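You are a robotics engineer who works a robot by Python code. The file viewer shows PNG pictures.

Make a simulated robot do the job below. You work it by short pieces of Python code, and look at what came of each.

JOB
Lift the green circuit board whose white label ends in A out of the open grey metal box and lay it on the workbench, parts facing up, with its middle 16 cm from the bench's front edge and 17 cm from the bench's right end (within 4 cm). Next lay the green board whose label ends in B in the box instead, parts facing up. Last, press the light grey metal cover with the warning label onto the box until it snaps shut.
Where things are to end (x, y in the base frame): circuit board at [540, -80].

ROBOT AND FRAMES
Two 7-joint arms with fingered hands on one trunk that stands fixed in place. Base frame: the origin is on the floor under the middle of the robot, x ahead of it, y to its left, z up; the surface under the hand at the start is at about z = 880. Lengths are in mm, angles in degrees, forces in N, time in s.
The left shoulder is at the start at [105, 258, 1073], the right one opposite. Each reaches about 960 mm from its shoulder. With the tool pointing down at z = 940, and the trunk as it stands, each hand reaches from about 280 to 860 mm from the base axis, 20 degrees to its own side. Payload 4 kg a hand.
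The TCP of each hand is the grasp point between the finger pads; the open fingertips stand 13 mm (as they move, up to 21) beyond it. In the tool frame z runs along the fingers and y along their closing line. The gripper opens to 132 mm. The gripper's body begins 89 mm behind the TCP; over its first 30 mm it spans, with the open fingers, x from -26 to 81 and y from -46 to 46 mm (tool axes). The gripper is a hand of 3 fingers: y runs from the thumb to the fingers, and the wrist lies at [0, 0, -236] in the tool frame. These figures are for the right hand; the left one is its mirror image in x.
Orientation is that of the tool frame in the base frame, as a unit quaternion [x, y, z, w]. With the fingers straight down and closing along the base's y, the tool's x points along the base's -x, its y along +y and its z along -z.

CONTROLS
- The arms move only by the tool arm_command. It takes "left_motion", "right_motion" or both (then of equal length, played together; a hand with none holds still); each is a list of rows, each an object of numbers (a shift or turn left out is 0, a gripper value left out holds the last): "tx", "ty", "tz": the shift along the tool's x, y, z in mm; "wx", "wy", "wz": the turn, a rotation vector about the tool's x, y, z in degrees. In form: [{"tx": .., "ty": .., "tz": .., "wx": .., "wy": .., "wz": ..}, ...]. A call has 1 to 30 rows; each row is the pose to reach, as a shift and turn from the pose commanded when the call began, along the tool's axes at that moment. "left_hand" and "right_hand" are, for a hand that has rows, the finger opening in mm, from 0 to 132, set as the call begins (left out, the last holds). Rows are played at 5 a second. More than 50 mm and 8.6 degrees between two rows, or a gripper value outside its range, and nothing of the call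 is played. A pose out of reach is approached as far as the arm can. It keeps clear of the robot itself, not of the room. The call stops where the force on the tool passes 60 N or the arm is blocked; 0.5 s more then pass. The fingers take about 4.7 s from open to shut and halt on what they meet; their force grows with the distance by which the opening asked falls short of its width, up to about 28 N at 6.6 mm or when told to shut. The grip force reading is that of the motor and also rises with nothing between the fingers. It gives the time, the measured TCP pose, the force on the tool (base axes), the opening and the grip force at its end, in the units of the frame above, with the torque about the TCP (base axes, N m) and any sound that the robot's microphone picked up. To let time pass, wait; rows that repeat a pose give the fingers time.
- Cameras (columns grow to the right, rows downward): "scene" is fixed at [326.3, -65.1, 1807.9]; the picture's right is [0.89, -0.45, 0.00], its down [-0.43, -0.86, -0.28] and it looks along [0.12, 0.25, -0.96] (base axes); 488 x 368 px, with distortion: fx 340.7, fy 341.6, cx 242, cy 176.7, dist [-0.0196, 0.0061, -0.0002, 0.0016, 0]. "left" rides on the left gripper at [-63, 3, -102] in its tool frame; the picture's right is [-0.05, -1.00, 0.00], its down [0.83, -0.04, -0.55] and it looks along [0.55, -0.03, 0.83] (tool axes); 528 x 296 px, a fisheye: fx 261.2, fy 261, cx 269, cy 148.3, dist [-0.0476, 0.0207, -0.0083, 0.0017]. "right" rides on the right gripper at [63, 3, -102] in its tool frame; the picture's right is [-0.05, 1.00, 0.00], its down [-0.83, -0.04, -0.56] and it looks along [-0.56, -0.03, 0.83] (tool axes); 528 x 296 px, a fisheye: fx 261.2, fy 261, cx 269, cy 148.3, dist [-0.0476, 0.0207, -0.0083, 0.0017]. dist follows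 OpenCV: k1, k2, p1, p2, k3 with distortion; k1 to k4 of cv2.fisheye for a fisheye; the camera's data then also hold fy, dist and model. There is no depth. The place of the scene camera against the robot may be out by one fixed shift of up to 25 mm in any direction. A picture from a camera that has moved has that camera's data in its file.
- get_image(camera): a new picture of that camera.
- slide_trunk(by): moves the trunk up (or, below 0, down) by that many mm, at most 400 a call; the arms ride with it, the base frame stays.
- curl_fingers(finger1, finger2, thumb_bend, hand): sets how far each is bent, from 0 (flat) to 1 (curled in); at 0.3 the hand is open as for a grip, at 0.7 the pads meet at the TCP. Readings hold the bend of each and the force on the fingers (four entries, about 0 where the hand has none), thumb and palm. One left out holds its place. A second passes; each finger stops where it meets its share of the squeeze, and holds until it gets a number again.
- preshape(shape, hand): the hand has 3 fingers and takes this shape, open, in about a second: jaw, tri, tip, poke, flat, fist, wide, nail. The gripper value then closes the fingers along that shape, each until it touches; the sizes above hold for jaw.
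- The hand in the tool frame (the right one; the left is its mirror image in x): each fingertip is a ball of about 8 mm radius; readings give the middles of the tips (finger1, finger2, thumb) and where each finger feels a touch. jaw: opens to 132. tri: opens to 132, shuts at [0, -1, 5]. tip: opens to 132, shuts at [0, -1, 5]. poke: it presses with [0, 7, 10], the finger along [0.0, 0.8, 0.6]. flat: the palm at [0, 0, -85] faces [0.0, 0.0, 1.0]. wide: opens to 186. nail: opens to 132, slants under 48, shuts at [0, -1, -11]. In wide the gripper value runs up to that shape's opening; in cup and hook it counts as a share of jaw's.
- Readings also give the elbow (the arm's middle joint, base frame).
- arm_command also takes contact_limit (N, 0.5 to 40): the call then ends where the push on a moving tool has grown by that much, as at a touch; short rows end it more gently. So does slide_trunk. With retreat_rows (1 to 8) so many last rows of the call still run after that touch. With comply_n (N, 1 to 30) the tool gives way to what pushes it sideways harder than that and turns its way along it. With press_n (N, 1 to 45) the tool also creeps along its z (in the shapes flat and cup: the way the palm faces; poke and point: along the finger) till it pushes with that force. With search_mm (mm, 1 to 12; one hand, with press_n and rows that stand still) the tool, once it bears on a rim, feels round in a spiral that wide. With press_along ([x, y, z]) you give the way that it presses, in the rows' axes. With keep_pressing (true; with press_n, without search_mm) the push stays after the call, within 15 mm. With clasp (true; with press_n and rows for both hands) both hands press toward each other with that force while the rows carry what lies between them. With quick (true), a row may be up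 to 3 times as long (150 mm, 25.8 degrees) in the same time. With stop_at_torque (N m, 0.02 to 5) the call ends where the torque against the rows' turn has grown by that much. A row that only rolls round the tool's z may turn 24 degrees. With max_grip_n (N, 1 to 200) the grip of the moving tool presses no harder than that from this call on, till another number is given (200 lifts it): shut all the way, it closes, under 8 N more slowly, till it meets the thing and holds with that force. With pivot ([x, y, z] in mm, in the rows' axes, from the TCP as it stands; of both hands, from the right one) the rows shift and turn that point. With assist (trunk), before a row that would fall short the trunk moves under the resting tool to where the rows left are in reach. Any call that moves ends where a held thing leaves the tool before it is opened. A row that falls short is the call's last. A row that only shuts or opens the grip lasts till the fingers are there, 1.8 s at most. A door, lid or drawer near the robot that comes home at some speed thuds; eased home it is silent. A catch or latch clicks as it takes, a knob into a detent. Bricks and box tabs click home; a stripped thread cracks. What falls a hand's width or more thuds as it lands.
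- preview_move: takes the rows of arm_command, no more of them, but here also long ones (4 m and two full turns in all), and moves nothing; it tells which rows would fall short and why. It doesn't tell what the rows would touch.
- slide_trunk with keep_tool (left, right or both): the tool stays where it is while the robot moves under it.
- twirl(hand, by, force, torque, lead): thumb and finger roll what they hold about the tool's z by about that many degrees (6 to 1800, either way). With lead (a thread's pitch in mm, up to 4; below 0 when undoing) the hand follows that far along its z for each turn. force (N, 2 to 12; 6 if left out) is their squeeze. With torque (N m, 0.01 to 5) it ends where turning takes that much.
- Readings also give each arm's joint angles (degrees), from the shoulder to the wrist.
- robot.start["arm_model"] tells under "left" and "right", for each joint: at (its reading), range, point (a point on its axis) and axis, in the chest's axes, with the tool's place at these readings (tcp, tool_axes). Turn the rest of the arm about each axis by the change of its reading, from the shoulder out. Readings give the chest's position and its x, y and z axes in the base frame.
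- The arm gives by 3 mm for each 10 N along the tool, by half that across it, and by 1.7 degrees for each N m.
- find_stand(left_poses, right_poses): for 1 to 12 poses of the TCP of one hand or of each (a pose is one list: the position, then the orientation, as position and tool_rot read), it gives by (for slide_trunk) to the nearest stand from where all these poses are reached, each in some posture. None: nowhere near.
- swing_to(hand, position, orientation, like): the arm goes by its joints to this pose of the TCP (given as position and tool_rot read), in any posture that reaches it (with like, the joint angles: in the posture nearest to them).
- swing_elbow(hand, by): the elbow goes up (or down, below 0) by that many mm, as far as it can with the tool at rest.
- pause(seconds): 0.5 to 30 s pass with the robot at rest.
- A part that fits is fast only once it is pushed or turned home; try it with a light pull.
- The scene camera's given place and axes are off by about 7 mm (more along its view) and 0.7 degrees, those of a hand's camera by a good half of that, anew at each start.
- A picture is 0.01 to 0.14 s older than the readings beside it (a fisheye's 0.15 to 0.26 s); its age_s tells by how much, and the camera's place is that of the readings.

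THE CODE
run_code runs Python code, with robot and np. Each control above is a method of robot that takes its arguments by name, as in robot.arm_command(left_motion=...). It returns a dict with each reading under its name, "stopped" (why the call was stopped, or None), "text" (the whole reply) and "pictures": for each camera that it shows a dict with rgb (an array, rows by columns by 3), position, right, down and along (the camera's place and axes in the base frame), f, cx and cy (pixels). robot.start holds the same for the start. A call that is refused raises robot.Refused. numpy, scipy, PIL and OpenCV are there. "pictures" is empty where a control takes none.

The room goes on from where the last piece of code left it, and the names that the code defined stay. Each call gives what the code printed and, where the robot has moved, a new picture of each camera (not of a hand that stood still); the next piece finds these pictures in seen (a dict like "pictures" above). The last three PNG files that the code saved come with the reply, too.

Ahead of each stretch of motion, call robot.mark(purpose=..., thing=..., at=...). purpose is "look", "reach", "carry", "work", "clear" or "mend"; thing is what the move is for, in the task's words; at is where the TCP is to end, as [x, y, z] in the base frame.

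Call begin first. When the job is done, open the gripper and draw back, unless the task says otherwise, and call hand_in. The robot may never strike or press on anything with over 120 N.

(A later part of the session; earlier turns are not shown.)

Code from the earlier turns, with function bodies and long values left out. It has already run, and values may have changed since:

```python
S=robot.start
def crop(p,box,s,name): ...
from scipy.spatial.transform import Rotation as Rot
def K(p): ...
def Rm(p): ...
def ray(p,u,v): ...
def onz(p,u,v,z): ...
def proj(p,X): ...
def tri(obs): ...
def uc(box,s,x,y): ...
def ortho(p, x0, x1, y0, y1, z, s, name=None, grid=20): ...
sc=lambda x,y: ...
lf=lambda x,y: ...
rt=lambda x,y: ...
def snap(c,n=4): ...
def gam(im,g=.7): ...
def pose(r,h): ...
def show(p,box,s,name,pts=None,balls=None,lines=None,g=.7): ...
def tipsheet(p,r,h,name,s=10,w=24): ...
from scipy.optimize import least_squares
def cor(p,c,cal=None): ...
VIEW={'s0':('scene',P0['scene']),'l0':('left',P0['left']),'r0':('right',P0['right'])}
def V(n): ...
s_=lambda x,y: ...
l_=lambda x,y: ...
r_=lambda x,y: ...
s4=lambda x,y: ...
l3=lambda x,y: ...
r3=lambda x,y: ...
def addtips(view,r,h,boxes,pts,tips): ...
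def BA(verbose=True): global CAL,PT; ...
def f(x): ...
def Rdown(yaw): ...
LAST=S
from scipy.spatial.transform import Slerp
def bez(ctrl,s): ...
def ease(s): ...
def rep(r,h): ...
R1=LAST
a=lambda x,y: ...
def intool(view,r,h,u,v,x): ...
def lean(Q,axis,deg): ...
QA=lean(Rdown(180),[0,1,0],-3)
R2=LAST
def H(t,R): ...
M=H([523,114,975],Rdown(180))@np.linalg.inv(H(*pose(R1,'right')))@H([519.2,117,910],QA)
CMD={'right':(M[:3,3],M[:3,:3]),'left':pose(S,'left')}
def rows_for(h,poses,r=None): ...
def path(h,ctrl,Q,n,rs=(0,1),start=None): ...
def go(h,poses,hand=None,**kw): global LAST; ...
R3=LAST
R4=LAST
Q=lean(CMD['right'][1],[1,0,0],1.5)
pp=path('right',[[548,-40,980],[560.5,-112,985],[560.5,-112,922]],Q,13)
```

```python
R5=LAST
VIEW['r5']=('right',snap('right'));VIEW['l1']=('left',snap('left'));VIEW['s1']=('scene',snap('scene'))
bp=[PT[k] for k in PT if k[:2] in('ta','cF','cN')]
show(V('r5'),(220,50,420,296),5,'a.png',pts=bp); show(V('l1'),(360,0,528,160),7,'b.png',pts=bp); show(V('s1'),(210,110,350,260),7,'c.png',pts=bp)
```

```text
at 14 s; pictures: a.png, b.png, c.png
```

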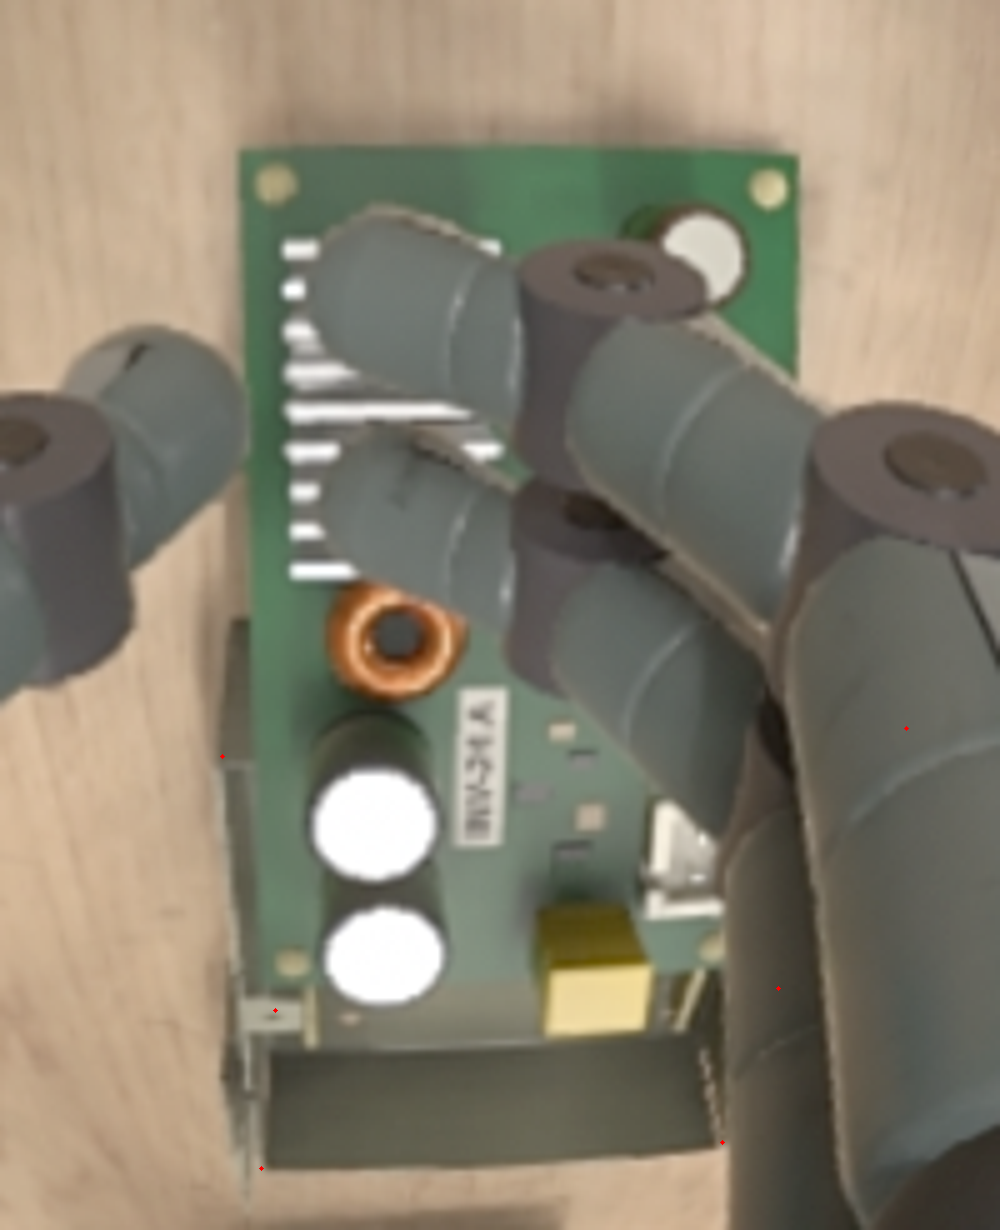

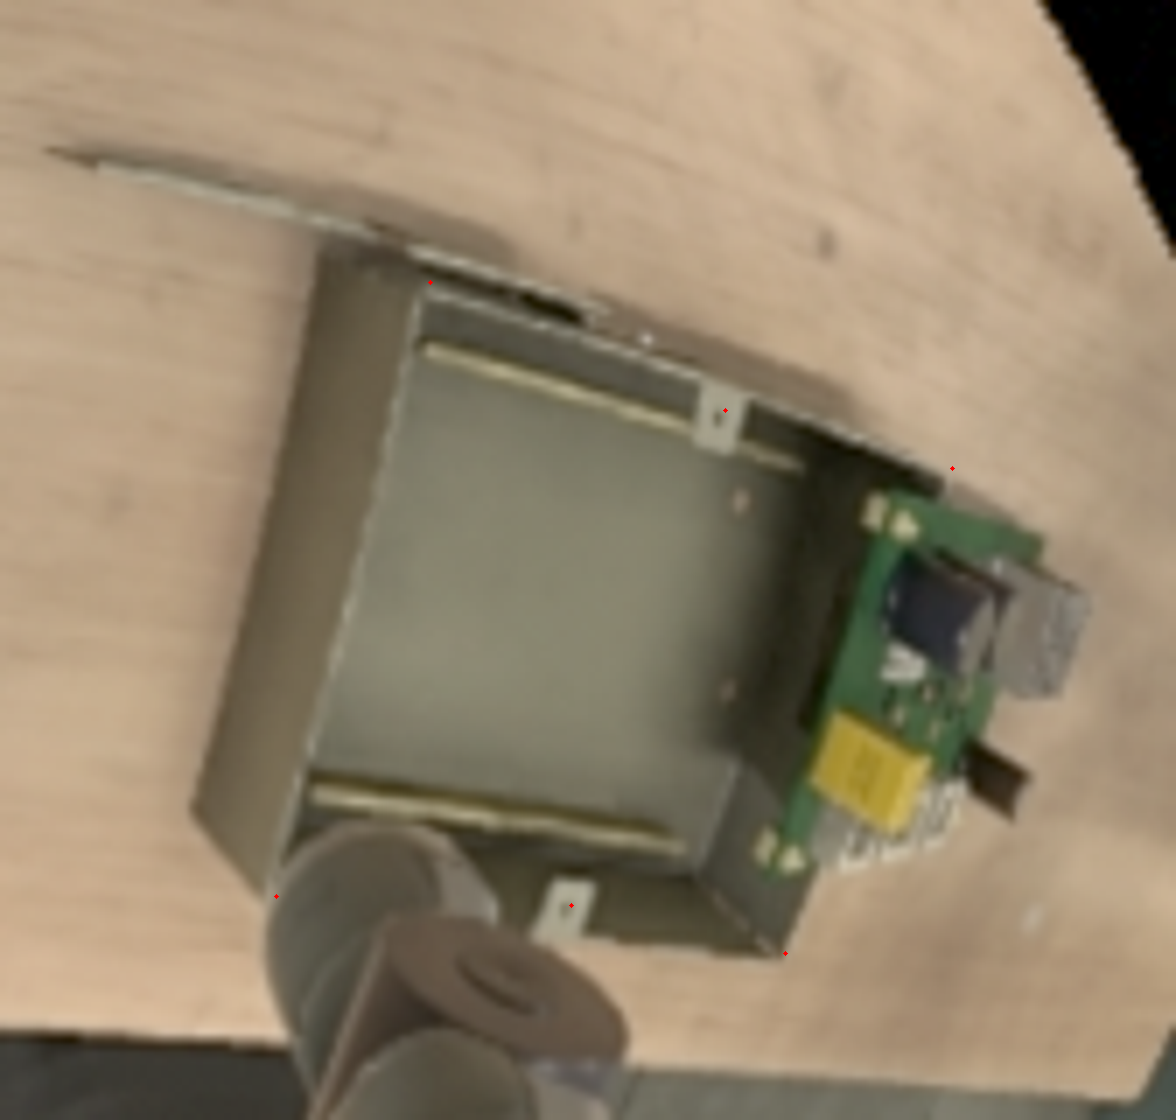

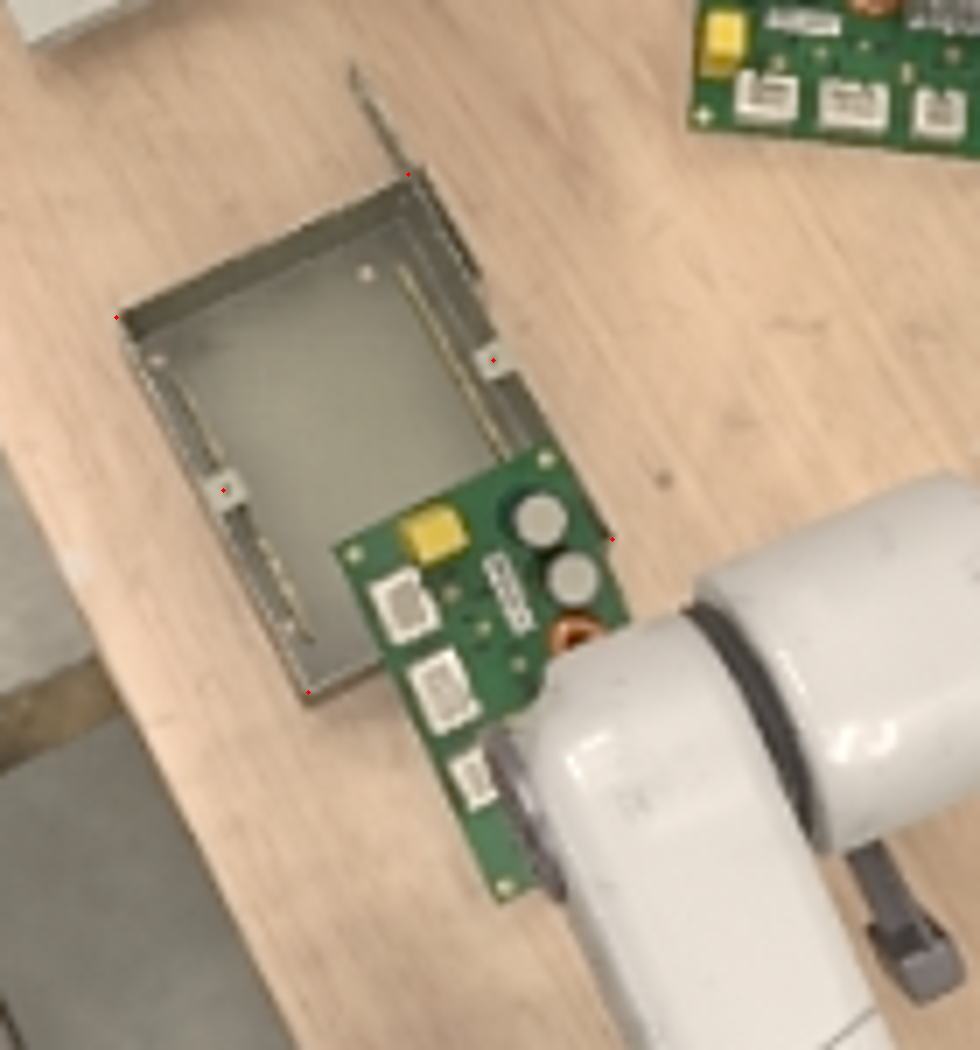

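```python
C0=np.array([498.9,149.9,892.3])
BM={k:PT[k]-C0 for k in ['cap1','cap2','yellow','smallcap','hsFR','hsFL','hsNR','hsNL','AhFR','AhNR','AhFL','AhNL']}
BM.update(eFR=np.array([45,-75,-.5]),eNR=np.array([-45,-75,-.5]),eFL=np.array([45,75,-.5]),eNL=np.array([-45,75,-.5]))
def fit(model,obs,x0,prior=None):
    def f(x):
        R=Rot.from_rotvec(np.radians(x[3:])).as_matrix()
        r=np.concatenate([proj(V(v),x[:3]+R@model[k])[0]-[u,w] for k,(v,u,w) in obs])
        return r if prior is None else np.r_[r,(x-x0)/np.array(prior)*.4]
    o=least_squares(f,np.array(x0,float)); print(o.x,'res',np.hypot(*o.fun[:2*len(obs)].reshape(-1,2).T))
    return o.x[:3],Rot.from_rotvec(np.radians(o.x[3:])).as_matrix()
def ob(view,box,s,**kw): return [(k,(view,)+uc(box,s,*v)) for k,v in kw.items()]
for v,r,o in [('r3',R3,dict(AhFR=(528,155),AhNR=(1008,161),AhFL=(591,710),cap1=(650,745),cap2=(636,677),smallcap=(946,259),yellow=(804,766),hsFL=(553,522),hsNL=(735,521),hsFR=(521,249),hsNR=(742,242))),
              ('r4',R4,dict(AhFR=(525,153),AhNR=(1007,158),AhFL=(591,702),cap1=(650,735),cap2=(636,670),smallcap=(947,259),yellow=(804,755),hsFL=(555,521),hsNL=(735,519),hsFR=(522,252),hsNR=(744,243)))]:
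    t,R=fit(BM,ob(v,(60,0),3,**o),np.r_[pose(r,'right')[0]+[-21,32,-18],0,0,0]); tt,RR=pose(r,'right')
    print('tips in board frame',[R.T@(tt+RR@np.array(x)-t) for x in r['right_fingertips']])
oA=ob('r5',(220,50),5,AhFR=(275,185),AhNR=(768,188),AhFL=(292,963),cap1=(384,955),cap2=(375,824),yellow=(597,998),smallcap=(704,258),eFR=(240,150),eNR=(799,156),hsFL=(291,578),hsFR=(283,242))+ob('s1',(210,110),7,AhFL=(546,459),AhNL=(354,553),AhNR=(505,887),cap1=(540,520),cap2=(573,578))+ob('l1',(360,0),7,AhFL=(905,523),AhNL=(791,857))
tA,RA=fit(BM,oA,[515,40,915,18,0,0])
print('hs',tA+RA@[23,-35.7,21],BM)
```

```text
[496.5 145.7 893.3  -0.   -0.3  -0.3] res [0.5 0.5 0.1 0.8 0.2 0.4 0.2 1.  1.  1.  0.9]
tips in board frame [array([  4.6, -44. ,  11.5]), array([  5.6, -20.1,  11.4]), array([ 45.6, -31.9,  14.7])]
[500.1 149.8 955.6  -1.7  -1.3  -0.4] res [0.6 0.4 0.3 0.3 0.3 0.4 0.3 0.8 0.8 1.2 0.7]
tips in board frame [array([  3.3, -44. ,  13.3]), array([  2.9, -20.5,  13.9]), array([ 44.3, -31.9,  16.1])]
[510.1  39.1 917.1  21.4   0.1  -0. ] res [0.3 0.3 0.4 0.3 0.1 0.5 0.3 0.8 1.2 0.8 0.1 0.4 0.2 0.3 0.5 0.3 1.  1.2]
hs [533.1  -1.8 923.6] {'cap1': array([24.2, 54.3, 20.8]), 'cap2': array([26.1, 29.4, 21.1]), 'yellow': array([-12.7,  65.7,  21.2]), 'smallcap': array([-22.6, -57.8,  20.5]), 'hsFR': array([ 38.3, -60.5,  20.7]), 'hsFL': array([ 38.3, -10.6,  20.4]), 'hsNR': array([  7.9, -60.7,  21.6]), 'hsNL': array([  7.6, -11.5,  22. ]), 'AhFR': array([ 40. , -69.1,  -0.1]), 'AhNR': array([-40.3, -69. ,   0. ]), 'AhFL': array([40.3, 69.5, -0. ]), 'AhNL': array([-40.1,  68.7,   0.6]), 'eFR': array([ 45. , -75. ,  -0.5]), 'eNR': array([-45. , -75. ,  -0.5]), 'eFL': array([45. , 75. , -0.5]), 'eNL': array([-45. ,  75. ,  -0.5])}
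at 14 s; pictures: none, as the robot has not moved
```

```python
for v,r in [('r0',S),('r1',R1),('r2',R2),('r3',R3),('r4',R4),('r5',R5)]:
    t,R=pose(r,'right'); print(v,R.T@(VIEW[v][1]['position']-t))
Q=RA@Rdown(180); g=lambda z:tA+RA@[22.5,-28.5,z]
pp=path('right',[g(62),g(50),g(15.5)],Q,14,rs=(0,.55))
print([(RA.T@(p-tA)).round().tolist() for p,_ in pp])
robot.mark(purpose='mend',thing='green circuit board A',at=g(15.5).round().tolist())
go('right',pp,hand=44,contact_limit=3,max_grip_n=200)
VIEW['r6']=('right',snap('right')); R6=LAST
show(V('r6'),(60,0,480,296),3,'a.png',pts=[tA+RA@x for x in BM.values()])
```

```text
r0 [  63.8    3.1 -100.8]
r1 [  64.5    5.  -101.4]
r2 [  64.3    5.6 -100.7]
r3 [  64.     5.5 -102.8]
r4 [  64.     4.2 -101. ]
r5 [  62.7    4.8 -103.1]
[[34.0, -44.0, 81.0], [32.0, -41.0, 78.0], [30.0, -39.0, 74.0], [28.0, -36.0, 69.0], [27.0, -34.0, 65.0], [25.0, -32.0, 60.0], [24.0, -31.0, 54.0], [23.0, -30.0, 49.0], [23.0, -29.0, 43.0], [23.0, -29.0, 37.0], [23.0, -29.0, 31.0], [23.0, -29.0, 25.0], [23.0, -29.0, 20.0], [23.0, -28.0, 16.0]]
t 17.9 stopped None pos [533.4   7.  922.2] yaw 179.8 tilt [ 0.  20.7]
{'ft_force': [0.6, 0.6, -0.1], 'moment': [0.03, 0.01, 0.03], 'gripper_width': 42.8, 'grip_force': 0.1, 'shape': 'jaw', 'bend': [0.57, 0.57, 0.57], 'finger forces': [0.1, 0.1, 0.0, 0.0, 0.1, 0.0], 'fingertips': [[12.1, 29.8, 5.2], [-12.8, 30.0, 5.3], [-0.8, -30.3, 4.0]], 'joint angles': [105.3, 36.5, -77.4, 120.7, 96.9, -79.4, -95.3], 'elbow': [397.4, -433.4, 1071.5], "joints allow a turn about the tool's z of": [270.0, -70.0]}
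  > right joints allow a turn about the tool's z of: [270.0, -70.0]
cmd [532.6   6.9 921.1]
at 18 s; pictures: scene, right, a.png
```

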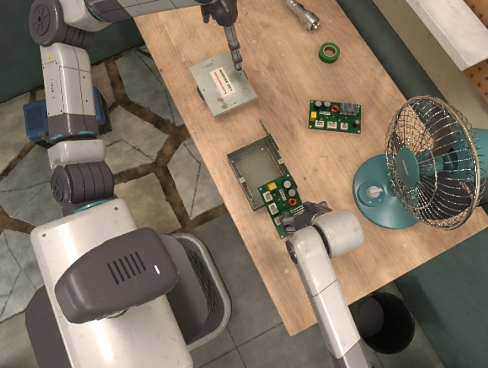

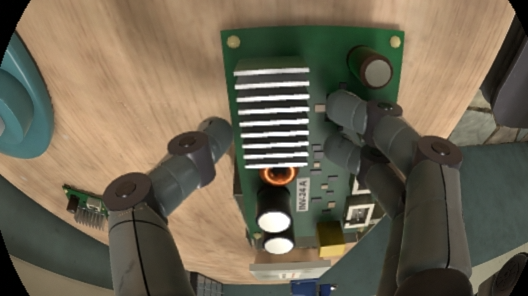

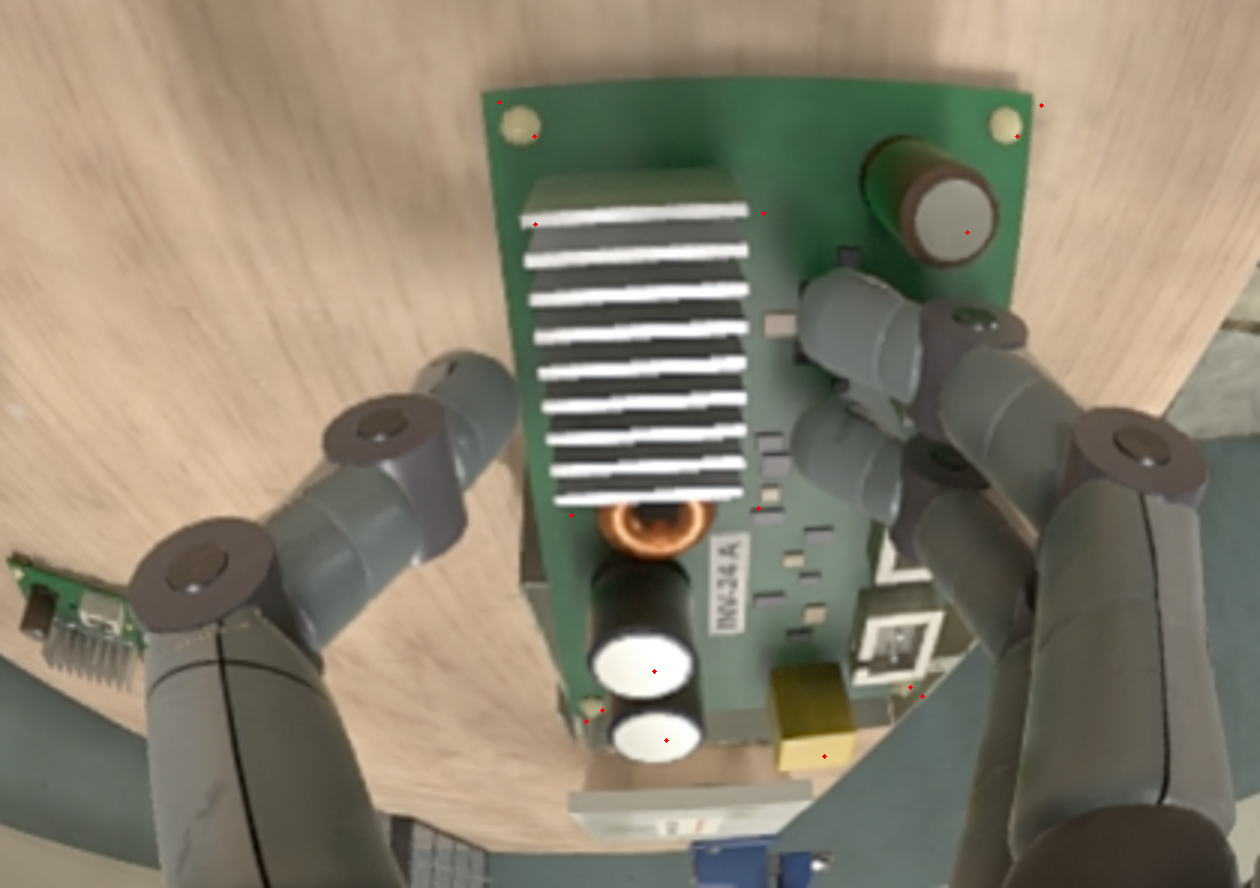

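```python
def tcpcam(v,r,h):
    t,R=pose(r,h); return VIEW[v][1]['position']-R@np.array([63 if h=='right' else -63,3,-102]),R
o=dict(AhFR=(520,125),AhNR=(1006,126),AhFL=(592,706),cap1=(657,737),cap2=(643,665),smallcap=(953,218),yellow=(816,752),hsFL=(555,505),hsNL=(743,497),hsFR=(521,214),hsNR=(747,202),eFR=(482,93),eNR=(1033,95))
t,R=fit(BM,ob('r6',(60,0),3,**o),np.r_[tA,21,0,0]); tt,RR=tcpcam('r6',R6,'right')
print(tt,'tips in board frame',[R.T@(tt+RR@np.array(x)-t) for x in R6['right_fingertips']])
for v,r in [('r0',S),('r1',R1),('r2',R2),('r3',R3),('r4',R4),('r5',R5)]: print(tcpcam(v,r,'right')[0],pose(r,'right')[0])
tA,RA=t,R
```

```text
[512.3  37.6 916.2  21.4  -0.   -0.1] res [0.3 0.2 0.3 0.7 0.3 0.6 0.2 0.8 1.  1.  0.6 1.  0.9]
[532.2   6.5 921.5] tips in board frame [array([ -9.9, -39.1,  11.1]), array([-10.1, -14.2,  10.9]), array([ 50.2, -26.3,  12.2])]
[ 563.1  -35.  1106.6] [ 563.9  -35.1 1107.8]
[522.1 114.7 973.8] [524.1 116.2 974.4]
[515.4 111.9 910.8] [517.9 113.2 912.2]
[515.7 112.6 911.1] [518.3 113.6 910.4]
[519.2 117.1 974.7] [520.3 118.1 975.8]
[544.5 -33.9 979.4] [546.3 -34.2 978.4]
at 18 s; pictures: none, as the robot has not moved
```

```python
t,Q=CMD['right']; d=RA@[1.3,0,-1.3]
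robot.mark(purpose='mend',thing='green circuit board A',at=(t+d).round().tolist())
go('right',[(t+d*.6,Q),(t+d,Q),(t+d,Q)],hand=0)
VIEW['r7']=('right',snap('right')); R7=LAST
```

```text
t 19.0 stopped None pos [533.4   6.7 919.3] yaw 179.8 tilt [ 0.  20.7]
{'ft_force': [0.6, 0.1, 0.4], 'moment': [-0.04, 0.01, -0.03], 'gripper_width': 24.8, 'grip_force': 28.6, 'shape': 'jaw', 'bend': [0.62, 0.62, 0.62], 'finger forces': [7.4, 6.8, 0.0, 0.1, 14.7, 0.0], 'fingertips': [[11.4, 20.8, 4.6], [-12.5, 20.1, 5.3], [0.2, -21.0, 3.9]], 'touch': [[12.1, 14.4, 4.6], [-12.4, 15.4, 5.1], [-0.2, -14.6, 4.1]], 'joint angles': [105.2, 36.3, -77.5, 120.6, 96.7, -79.3, -95.3], 'elbow': [397.4, -433.4, 1071.5], "joints allow a turn about the tool's z of": [270.0, -70.0]}
  > right joints allow a turn about the tool's z of: [270.0, -70.0]
cmd [533.9   7.4 919.9]
at 19 s; pictures: scene, right
```

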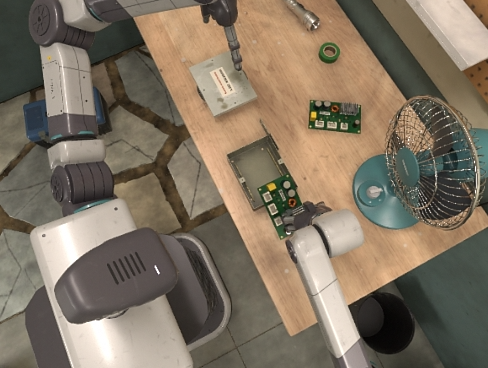

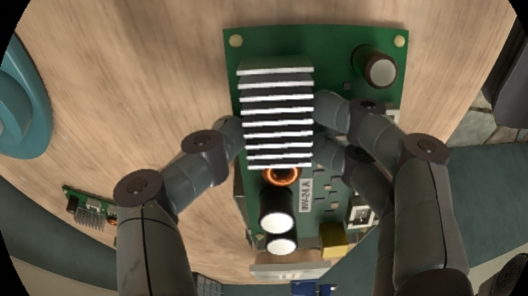

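```python
G=np.array([22.5,-26.5,14.7])
Qe=lean(Rdown(180),[1,0,0],1.2)
pp=path('right',[[534,0,955],[556,-95,950],[562.5,-106.5,935],[562.5,-106.5,912]],Qe,14,rs=(.35,.9))
for p,Q in pp:
    Rb=Q@Rdown(180).T; print(p,'left foot',(p+Rb@(np.array([0,69,-11.5])-G))[1:],'right foot z',(p+Rb@(np.array([0,-69,-11.5])-G))[2].round(1))
ok=all((lambda f:f[1]<58 or f[2]>932)(p+Q@Rdown(180).T@(np.array([0,69,-11.5])-G)) for p,Q in pp)
if ok:
    robot.mark(purpose='carry',thing='green circuit board A',at=[562,-106,906])
    r=go('right',pp)
    if not r['stopped']: go('right',[(np.array([562.5,-106.5,z]),Qe) for z in np.arange(910.5,901,-1.5)],contact_limit=3)
```

```text
[534.2   5.2 925.5] left foot [103.7 935.9] right foot z 885.6
[535.1  -0.1 931.6] left foot [ 98.4 942. ] right foot z 891.7
[537.   -9.1 937.1] left foot [ 89.4 947.5] right foot z 897.3
[539.7 -21.7 941.4] left foot [ 76.8 951.8] right foot z 901.5
[543.3 -36.8 943.9] left foot [ 61.6 954.4] right foot z 904.1
[547.2 -53.  944.5] left foot [ 45.8 951.1] right foot z 905.9
[551.2 -68.4 943.2] left foot [ 30.6 944.2] right foot z 906.4
[554.7 -81.8 940.3] left foot [ 17.1 935.6] right foot z 905.5
[557.7 -92.1 936.2] left foot [  6.4 926. ] right foot z 903.4
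[559.9 -99.2 931.2] left foot [ -1.4 915.9] right foot z 900.5
[ 561.3 -103.5  925.9] left foot [ -6.5 905.8] right foot z 897.1
[ 562.1 -105.6  920.6] left foot [ -9.5 896.4] right foot z 893.6
[ 562.4 -106.4  915.9] left foot [-10.3 891.7] right foot z 888.8
[ 562.5 -106.5  912. ] left foot [-10.5 887.8] right foot z 884.9
t 22.2 stopped None pos [ 562.9 -107.   911. ] yaw 179.8 tilt [0.2 1.3]
{'ft_force': [-0.5, 0.1, -2.0], 'moment': [-0.01, -0.01, -0.01], 'gripper_width': 25.6, 'grip_force': 27.3, 'shape': 'jaw', 'bend': [0.63, 0.63, 0.62], 'finger forces': [13.7, 13.6, 0.0, 0.1, 27.2, 0.0], 'fingertips': [[12.1, 19.4, 4.7], [-12.5, 20.1, 5.3], [0.3, -20.1, 2.9]], 'touch': [[10.4, 15.8, 4.7], [-12.5, 15.8, 5.2], [-0.5, -15.4, 2.9]], 'joint angles': [111.0, 40.0, -82.4, 117.1, 97.6, -96.3, -102.0], 'elbow': [382.0, -453.3, 1097.3], "joints allow a turn about the tool's z of": [300.0, -70.0]}
  > right joints allow a turn about the tool's z of: [300.0, -70.0]
cmd [ 562.5 -106.5  912. ]
t 23.9 stopped None pos [ 561.7 -106.6  902.9] yaw 179.8 tilt [0.1 1.4]
{'ft_force': [0.2, 0.2, -0.1], 'moment': [-0.03, 0.08, -0.03], 'gripper_width': 25.7, 'grip_force': 28.3, 'shape': 'jaw', 'bend': [0.63, 0.63, 0.62], 'finger forces': [14.6, 12.6, 0.0, 0.0, 27.9, 0.0], 'fingertips': [[12.1, 19.4, 4.7], [-11.9, 20.6, 4.9], [-0.6, -20.2, 4.3]], 'touch': [[10.0, 14.3, 4.9], [-12.1, 14.9, 5.4], [0.0, -14.9, 2.9]], 'joint angles': [110.2, 40.3, -82.8, 117.5, 96.7, -95.7, -102.0], 'elbow': [386.4, -454.1, 1092.5], "joints allow a turn about the tool's z of": [270.0, -70.0]}
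  > right joints allow a turn about the tool's z of: [270.0, -70.0]
cmd [ 562.5 -106.5  901.5]
at 24 s; pictures: scene, right
```

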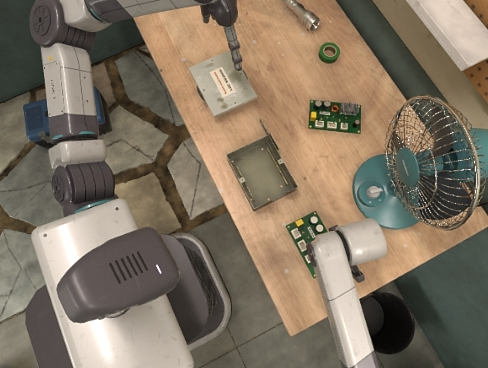

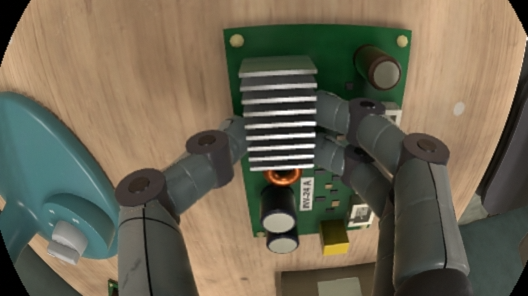

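```python
VIEW['r8']=('right',snap('right')); R8=LAST
show(V('r8'),(60,0,480,296),3,'a.png')
VIEW['s2']=('scene',snap('scene')); show(V('s2'),(295,85,375,145),14,'b.png')
```

```text
at 24 s; pictures: a.png, b.png
```

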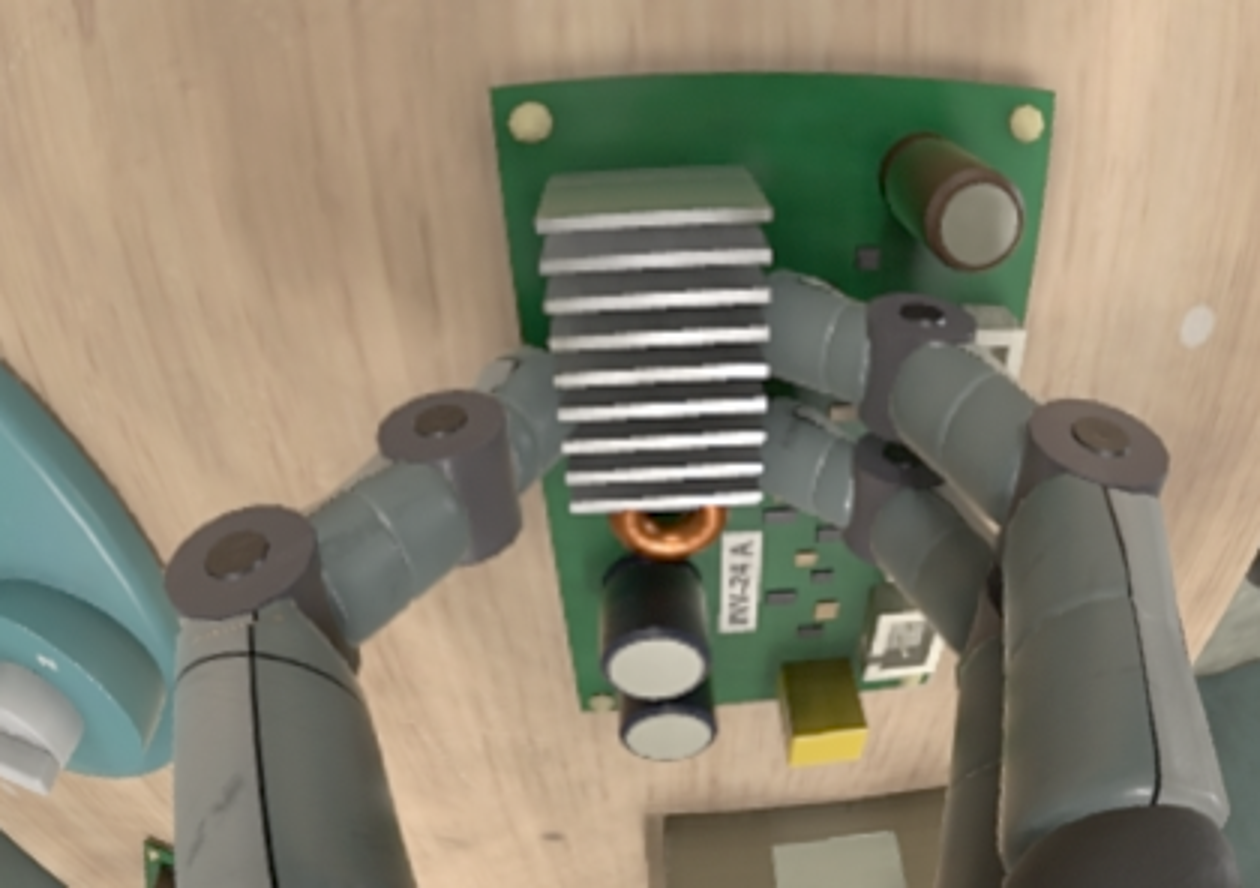

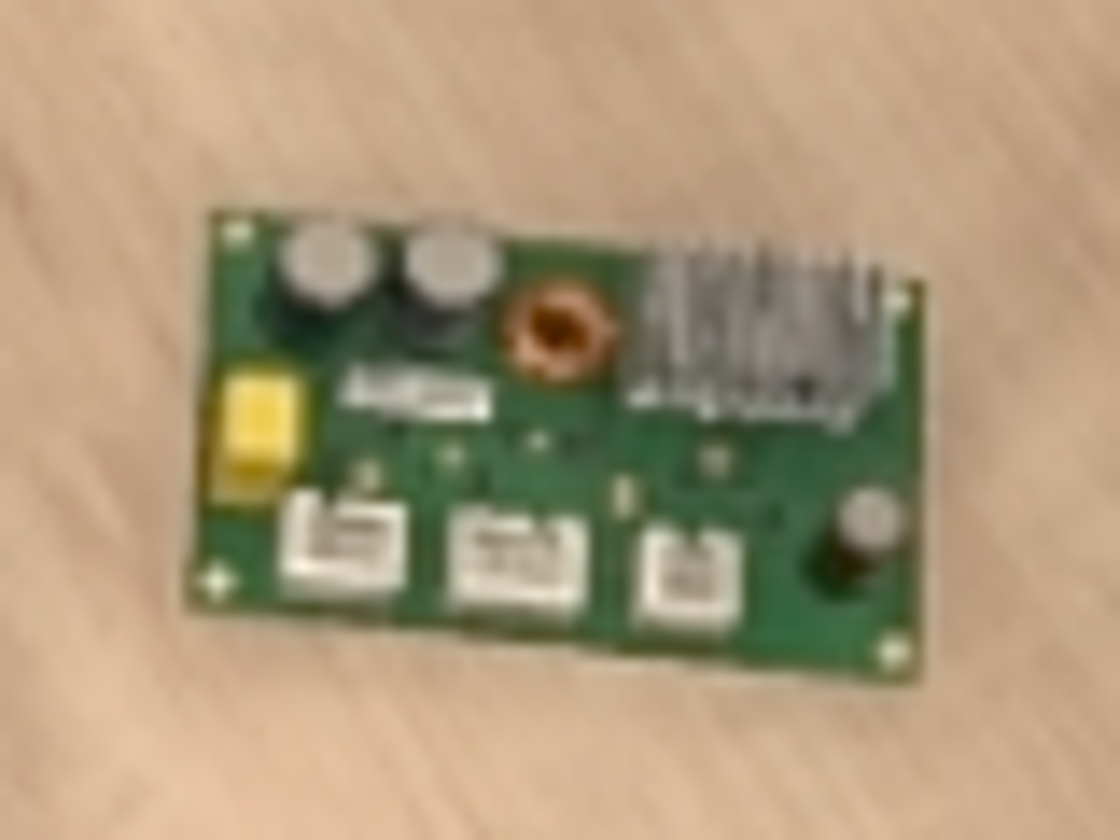

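```python
o=dict(AhFR=(531,121),AhNR=(1027,123),AhFL=(601,703),cap1=(667,736),cap2=(656,668),smallcap=(978,223),yellow=(827,747),hsFL=(571,513),hsNL=(761,504),hsFR=(535,220),hsNR=(772,207),eFR=(491,88),eNR=(1055,92),eFL=(583,712))
t,R=fit(BM,ob('r8',(60,0),3,**o),[540,-80,890,0,0,0]); tt,RR=tcpcam('r8',R8,'right')
print(tt,'tips in board frame',[R.T@(tt+RR@np.array(x)-t) for x in R8['right_fingertips']])
oB=ob('s2',(295,85),14,AhFL=(236,233),AhNL=(215,581),AhNR=(893,652),AhFR=(897,300),cap1=(327,263),cap2=(451,264),smallcap=(871,518),yellow=(260,415))+[('AhNR',r_(230,934)),('eNR',r_(210,935))]
tB,RB=fit(BM,oB,[770,207,889.5,0,0,57],prior=[99,99,1,.1,.1,99])
print(tB+RB@[23,-27,14.5])
# arm model: where the links are
def fk(h,q,r):
    m=S['arm_model'][h]; T=np.eye(4); pts=[];ax=[]
    for i in range(7):
        p=np.array(m['point'][i]);a_=np.array(m['axis'][i]); pts.append((T@np.r_[p,1])[:3]); ax.append(T[:3,:3]@a_)
        Rr=Rot.from_rotvec(a_*np.radians(q[i]-m['at'][i])).as_matrix(); T=T@H(p-Rr@p,Rr)
    C=np.array(r['chest axes']).T; c=np.array(r['chest position'])
    return c+C@(T@np.r_[m['tcp'],1])[:3],C@T[:3,:3]@np.array(m['tool_axes']).T,[c+C@p for p in pts],[C@a_ for a_ in ax]
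def ik(h,p,Q,q0,r):
    rg=np.array(S['arm_model'][h]['range']);q0=np.clip(q0,rg[:,0]+.01,rg[:,1]-.01)
    def f(q):
        t,R,_,_=fk(h,q,r); return np.r_[t-p,200*Rot.from_matrix(R.T@Q).as_rotvec(),.02*(q-q0)]
    o=least_squares(f,q0,bounds=(rg[:,0],rg[:,1])); return o.x,np.linalg.norm(o.fun[:6])
for h in ('left','right'):
    t,R,pts,ax=fk(h,S[h+'_joint angles'],S); print(h,t,pts[3],pts[5],ax[5]*100)
q=np.array(S['left_joint angles'])
for p,y in [([700,300,1060],70),([806,212,960],57),([806,212,905],57),([660,170,970],30),([522,123,970],0),([522,123,905],0),([520,430,990],0),([520,430,930],0),([499,150,920],0)]:
    q,e=ik('left',np.array(p),Rdown(y),q,LAST); t,R,pts,ax=fk('left',q,LAST); print(p,q,round(e,1),'elbow',pts[3],'wrist',pts[5],ax[5]*100)
```

```text
[538.8 -79.5 889.3  -0.6  -1.   -0. ] res [0.7 0.4 0.4 0.7 0.2 0.8 0.4 0.6 0.8 1.  0.6 0.5 0.8 0.6]
[ 561.1 -105.6  903. ] tips in board frame [array([  3.1, -38.1,   8.3]), array([  2. , -14.1,   8.9]), array([ 42.7, -25.5,   8.5])]
[771.9 208.4 889.2   0.    0.   56.9] res [0.1 0.3 0.1 0.1 0.2 0.2 0.5 0.2 0.4 0.6]
[807.1 213.  903.7]
left [ 524.7  421.5 1119.5] [ 212.2  563.6 1182. ] [ 523.9  421.3 1355.8] [-64.7 -76.3  -0.3]
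right [ 557.9  -36.2 1110. ] [ 414.8 -351.1 1177.4] [ 557.1  -36.5 1346.3] [ 98.9 -14.8   0.3]
[700, 300, 1060] [ 136.5   38.6 -102.3   76.4  110.9 -101.8  107.4] 0.0 elbow [ 354.9  444.9 1208.9] wrist [ 700.   300.  1296.3] [-60.8 -79.4  -0. ]
[806, 212, 960] [ 121.3   12.1 -101.7   40.3  105.7  -95.4   84.5] 0.0 elbow [ 433.7  298.  1152.6] wrist [ 805.9  212.  1196.3] [-46.2 -88.7  -0. ]
[806, 212, 905] [ 117.9   14.9 -103.1   46.1  104.8  -90.3   86.9] 0.0 elbow [ 435.6  314.9 1131.5] wrist [ 806.   212.  1141.3] [-49.9 -86.7  -0. ]
[660, 170, 970] [128.6  35.8 -99.   94.  107.9 -92.8  87.2] 0.0 elbow [ 378.7  430.6 1178.3] wrist [ 660.   170.  1206.3] [-84.1 -54.2  -0. ]
[522, 123, 970] [131.   43.1 -93.7 121.1 111.8 -91.9  77.8] 0.0 elbow [ 350.9  466.3 1182.1] wrist [ 522.   123.  1206.3] [-97.7 -21.2  -0. ]
[522, 123, 905] [126.1  43.9 -98.5 124.5 104.3 -86.4  79. ] 0.0 elbow [ 357.3  470.1 1157.2] wrist [ 522.   123.  1141.3] [-98.2 -19.   -0. ]
[520, 430, 990] [ 133.    79.7  -94.3  118.   104.6 -106.7   40.2] 0.0 elbow [ 187.5  585.6 1111.9] wrist [ 520.   430.  1226.3] [-64.6 -76.4  -0. ]
[520, 430, 930] [128.5  82.4 -98.2 121.4  99.5 -99.8  39.7] 0.0 elbow [ 176.8  589.5 1097.5] wrist [ 520.   430.  1166.3] [-63.8 -77.   -0. ]
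[499, 150, 920] [126.2  50.  -95.4 129.7 105.7 -89.5  78.9] 0.0 elbow [ 333.9  497.2 1151.2] wrist [ 499.   150.  1156.3] [-98.2 -19.2  -0. ]
at 24 s; pictures: none, as the robot has not moved
```

```python
w=np.array([563.5,-35,1343.5]);a_=np.array([.989,-.148,0])
for n,p in dict(face=(748,790),nub=(730,850),end=(1160,690)).items():
    X=onz(V('s0'),*s4(*p)[1:],1343.5); print(n,X,(X-w)@a_)
def rows_for(h,poses,r=None):
    t,R=CMD[h]; out=[];wp=np.zeros(3)
    for p,Q in poses:
        d=R.T@(np.array(p)-t); w=np.degrees(Rot.from_matrix(R.T@Q).as_rotvec()); n=np.linalg.norm(w)
        if n>1e-6:
            w2=w-360*w/n
            if np.linalg.norm(w2-wp)<np.linalg.norm(w-wp): w=w2
        wp=w; out.append(dict(zip(['tx','ty','tz','wx','wy','wz'],map(float,np.round(np.r_[d,w],4)))))
    return out
n=28
pre=tB+RB@[23,-12,72]; print(pre)
st=np.r_[.4,.8,np.ones(n-4),.8,.4]; sy=np.cumsum(st)/st.sum()
ppL=[(bez([CMD['left'][0],[640,380,1060],pre+[-20,30,50],pre],ease((i+1)/n)),Rdown(90-213.1*sy[i])) for i in range(n)]
print(213.1/st.sum())
ppR=[CMD['right']]*3+path('right',[[562.5,-106.5,970],[555,-130,1010],[510,-210,1020]],Rdown(180),14); ppR+=[ppR[-1]]*(n-len(ppR))
print(robot.preview_move(left_motion=rows_for('left',ppL),right_motion=rows_for('right',ppR))['text'])
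x=[753.1,-41,1152.2,131.1,np.radians(-13.8)];t=np.linspace(0,2*np.pi,40)[:,None]
RING=x[:3]+x[3]*(np.array([-np.sin(x[4]),np.cos(x[4]),0])*np.cos(t)+np.array([0,0,1])*np.sin(t))
show(V('s2'),(295,70,488,250),5,'a.png',pts=RING)
```

```text
face [ 469.8  -21.8 1343.5] -94.58491540629511
nub [ 454.3  -36.7 1343.5] -107.74038032086428
end [ 613.7  -55.2 1343.5] 52.67777216419574
[794.5 221.1 961.2]
8.071969696969697
every row is in reach
left fingertips at the last pose, as now bent (base frame): [[742.0, 164.0, 958.0], [762.0, 151.0, 958.0], [833.0, 283.0, 959.0]]
right fingertips at the last pose, as now bent (base frame): [[489.0, -222.0, 1015.0], [489.0, -198.0, 1015.0], [529.0, -210.0, 1016.0]]
at 24 s; pictures: scene, a.png
```

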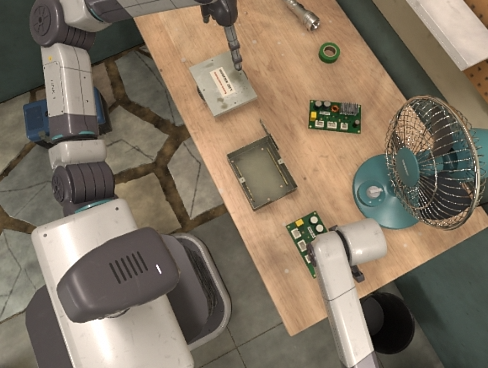

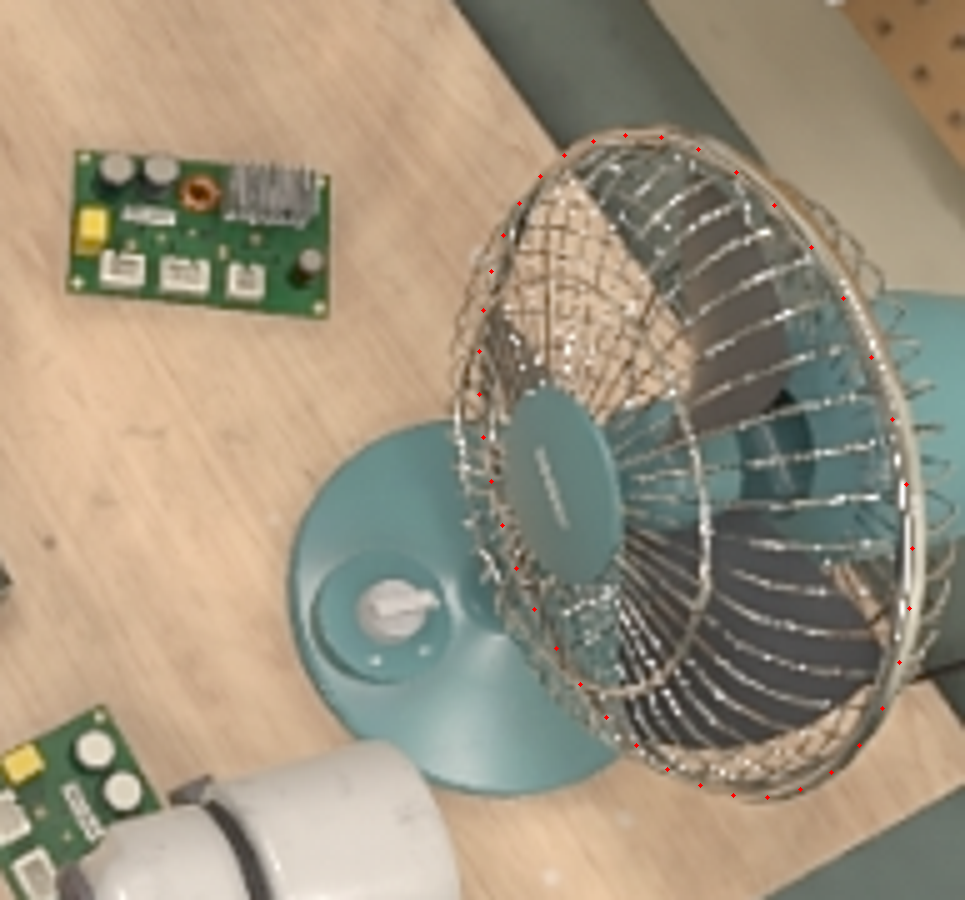

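```python
robot.mark(purpose='clear',thing='green circuit board A',at=[510,-210,1020])
r=go('right',[CMD['right']]*3+path('right',[[562.5,-106.5,980],[555,-130,1010],[510,-210,1020]],Rdown(180),9),hand=48)
if not r['stopped']:
    VIEW['s3']=('scene',snap('scene'))
    robot.mark(purpose='reach',thing='green board B',at=pre.round().tolist())
    L2=go('left',ppL,hand=44)
    VIEW['l2']=('left',snap('left')); VIEW['s4']=('scene',snap('scene'))
    show(V('l2'),(60,0,480,296),4,'a.png',pts=[tB+RB@x for x in BM.values()]); show(V('s4'),(260,0,488,290),4,'b.png')
```

```text
t 27.9 stopped None pos [ 509.2 -210.4 1018.5] yaw 179.8 tilt [0.2 0.2]
{'ft_force': [0.1, 0.0, 0.3], 'moment': [0.0, -0.01, 0.0], 'gripper_width': 48.5, 'grip_force': 0.0, 'shape': 'jaw', 'bend': [0.56, 0.55, 0.55], 'finger forces': [0.0, 0.0, 0.0, 0.1, 0.1, 0.0], 'fingertips': [[12.0, 31.5, 4.2], [-12.4, 32.0, 4.9], [-0.1, -33.1, 4.0]], 'joint angles': [123.3, 56.1, -76.8, 124.4, 113.3, -105.9, -107.1], 'elbow': [308.5, -521.2, 1140.3], "joints allow a turn about the tool's z of": [290.0, -60.0]}
  > right joints allow a turn about the tool's z of: [290.0, -60.0]
cmd [ 510. -210. 1020.]
t 34.5 stopped None pos [793.7 220.6 962.2] yaw -123.0 tilt [-0.1 -0.1]
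{'ft_force': [-0.2, 0.1, -0.3], 'moment': [-0.01, 0.0, 0.0], 'gripper_width': 43.3, 'grip_force': 0.0, 'shape': 'jaw', 'bend': [0.57, 0.57, 0.57], 'finger forces': [0.0, 0.0, 0.0, 0.0, 0.0, 0.0], 'fingertips': [[-12.0, 29.3, 4.4], [12.0, 30.6, 4.5], [0.7, -31.3, 3.7]], 'joint angles': [119.1, 19.7, -92.3, 52.7, 98.2, -98.4, -89.7], 'elbow': [426.7, 344.5, 1145.1], "joints allow a turn about the tool's z of": [80.0, -270.0]}
  > left joints allow a turn about the tool's z of: [80.0, -270.0]
cmd [794.5 221.1 961.2]
at 35 s; pictures: scene, right, left, a.png, b.png
```

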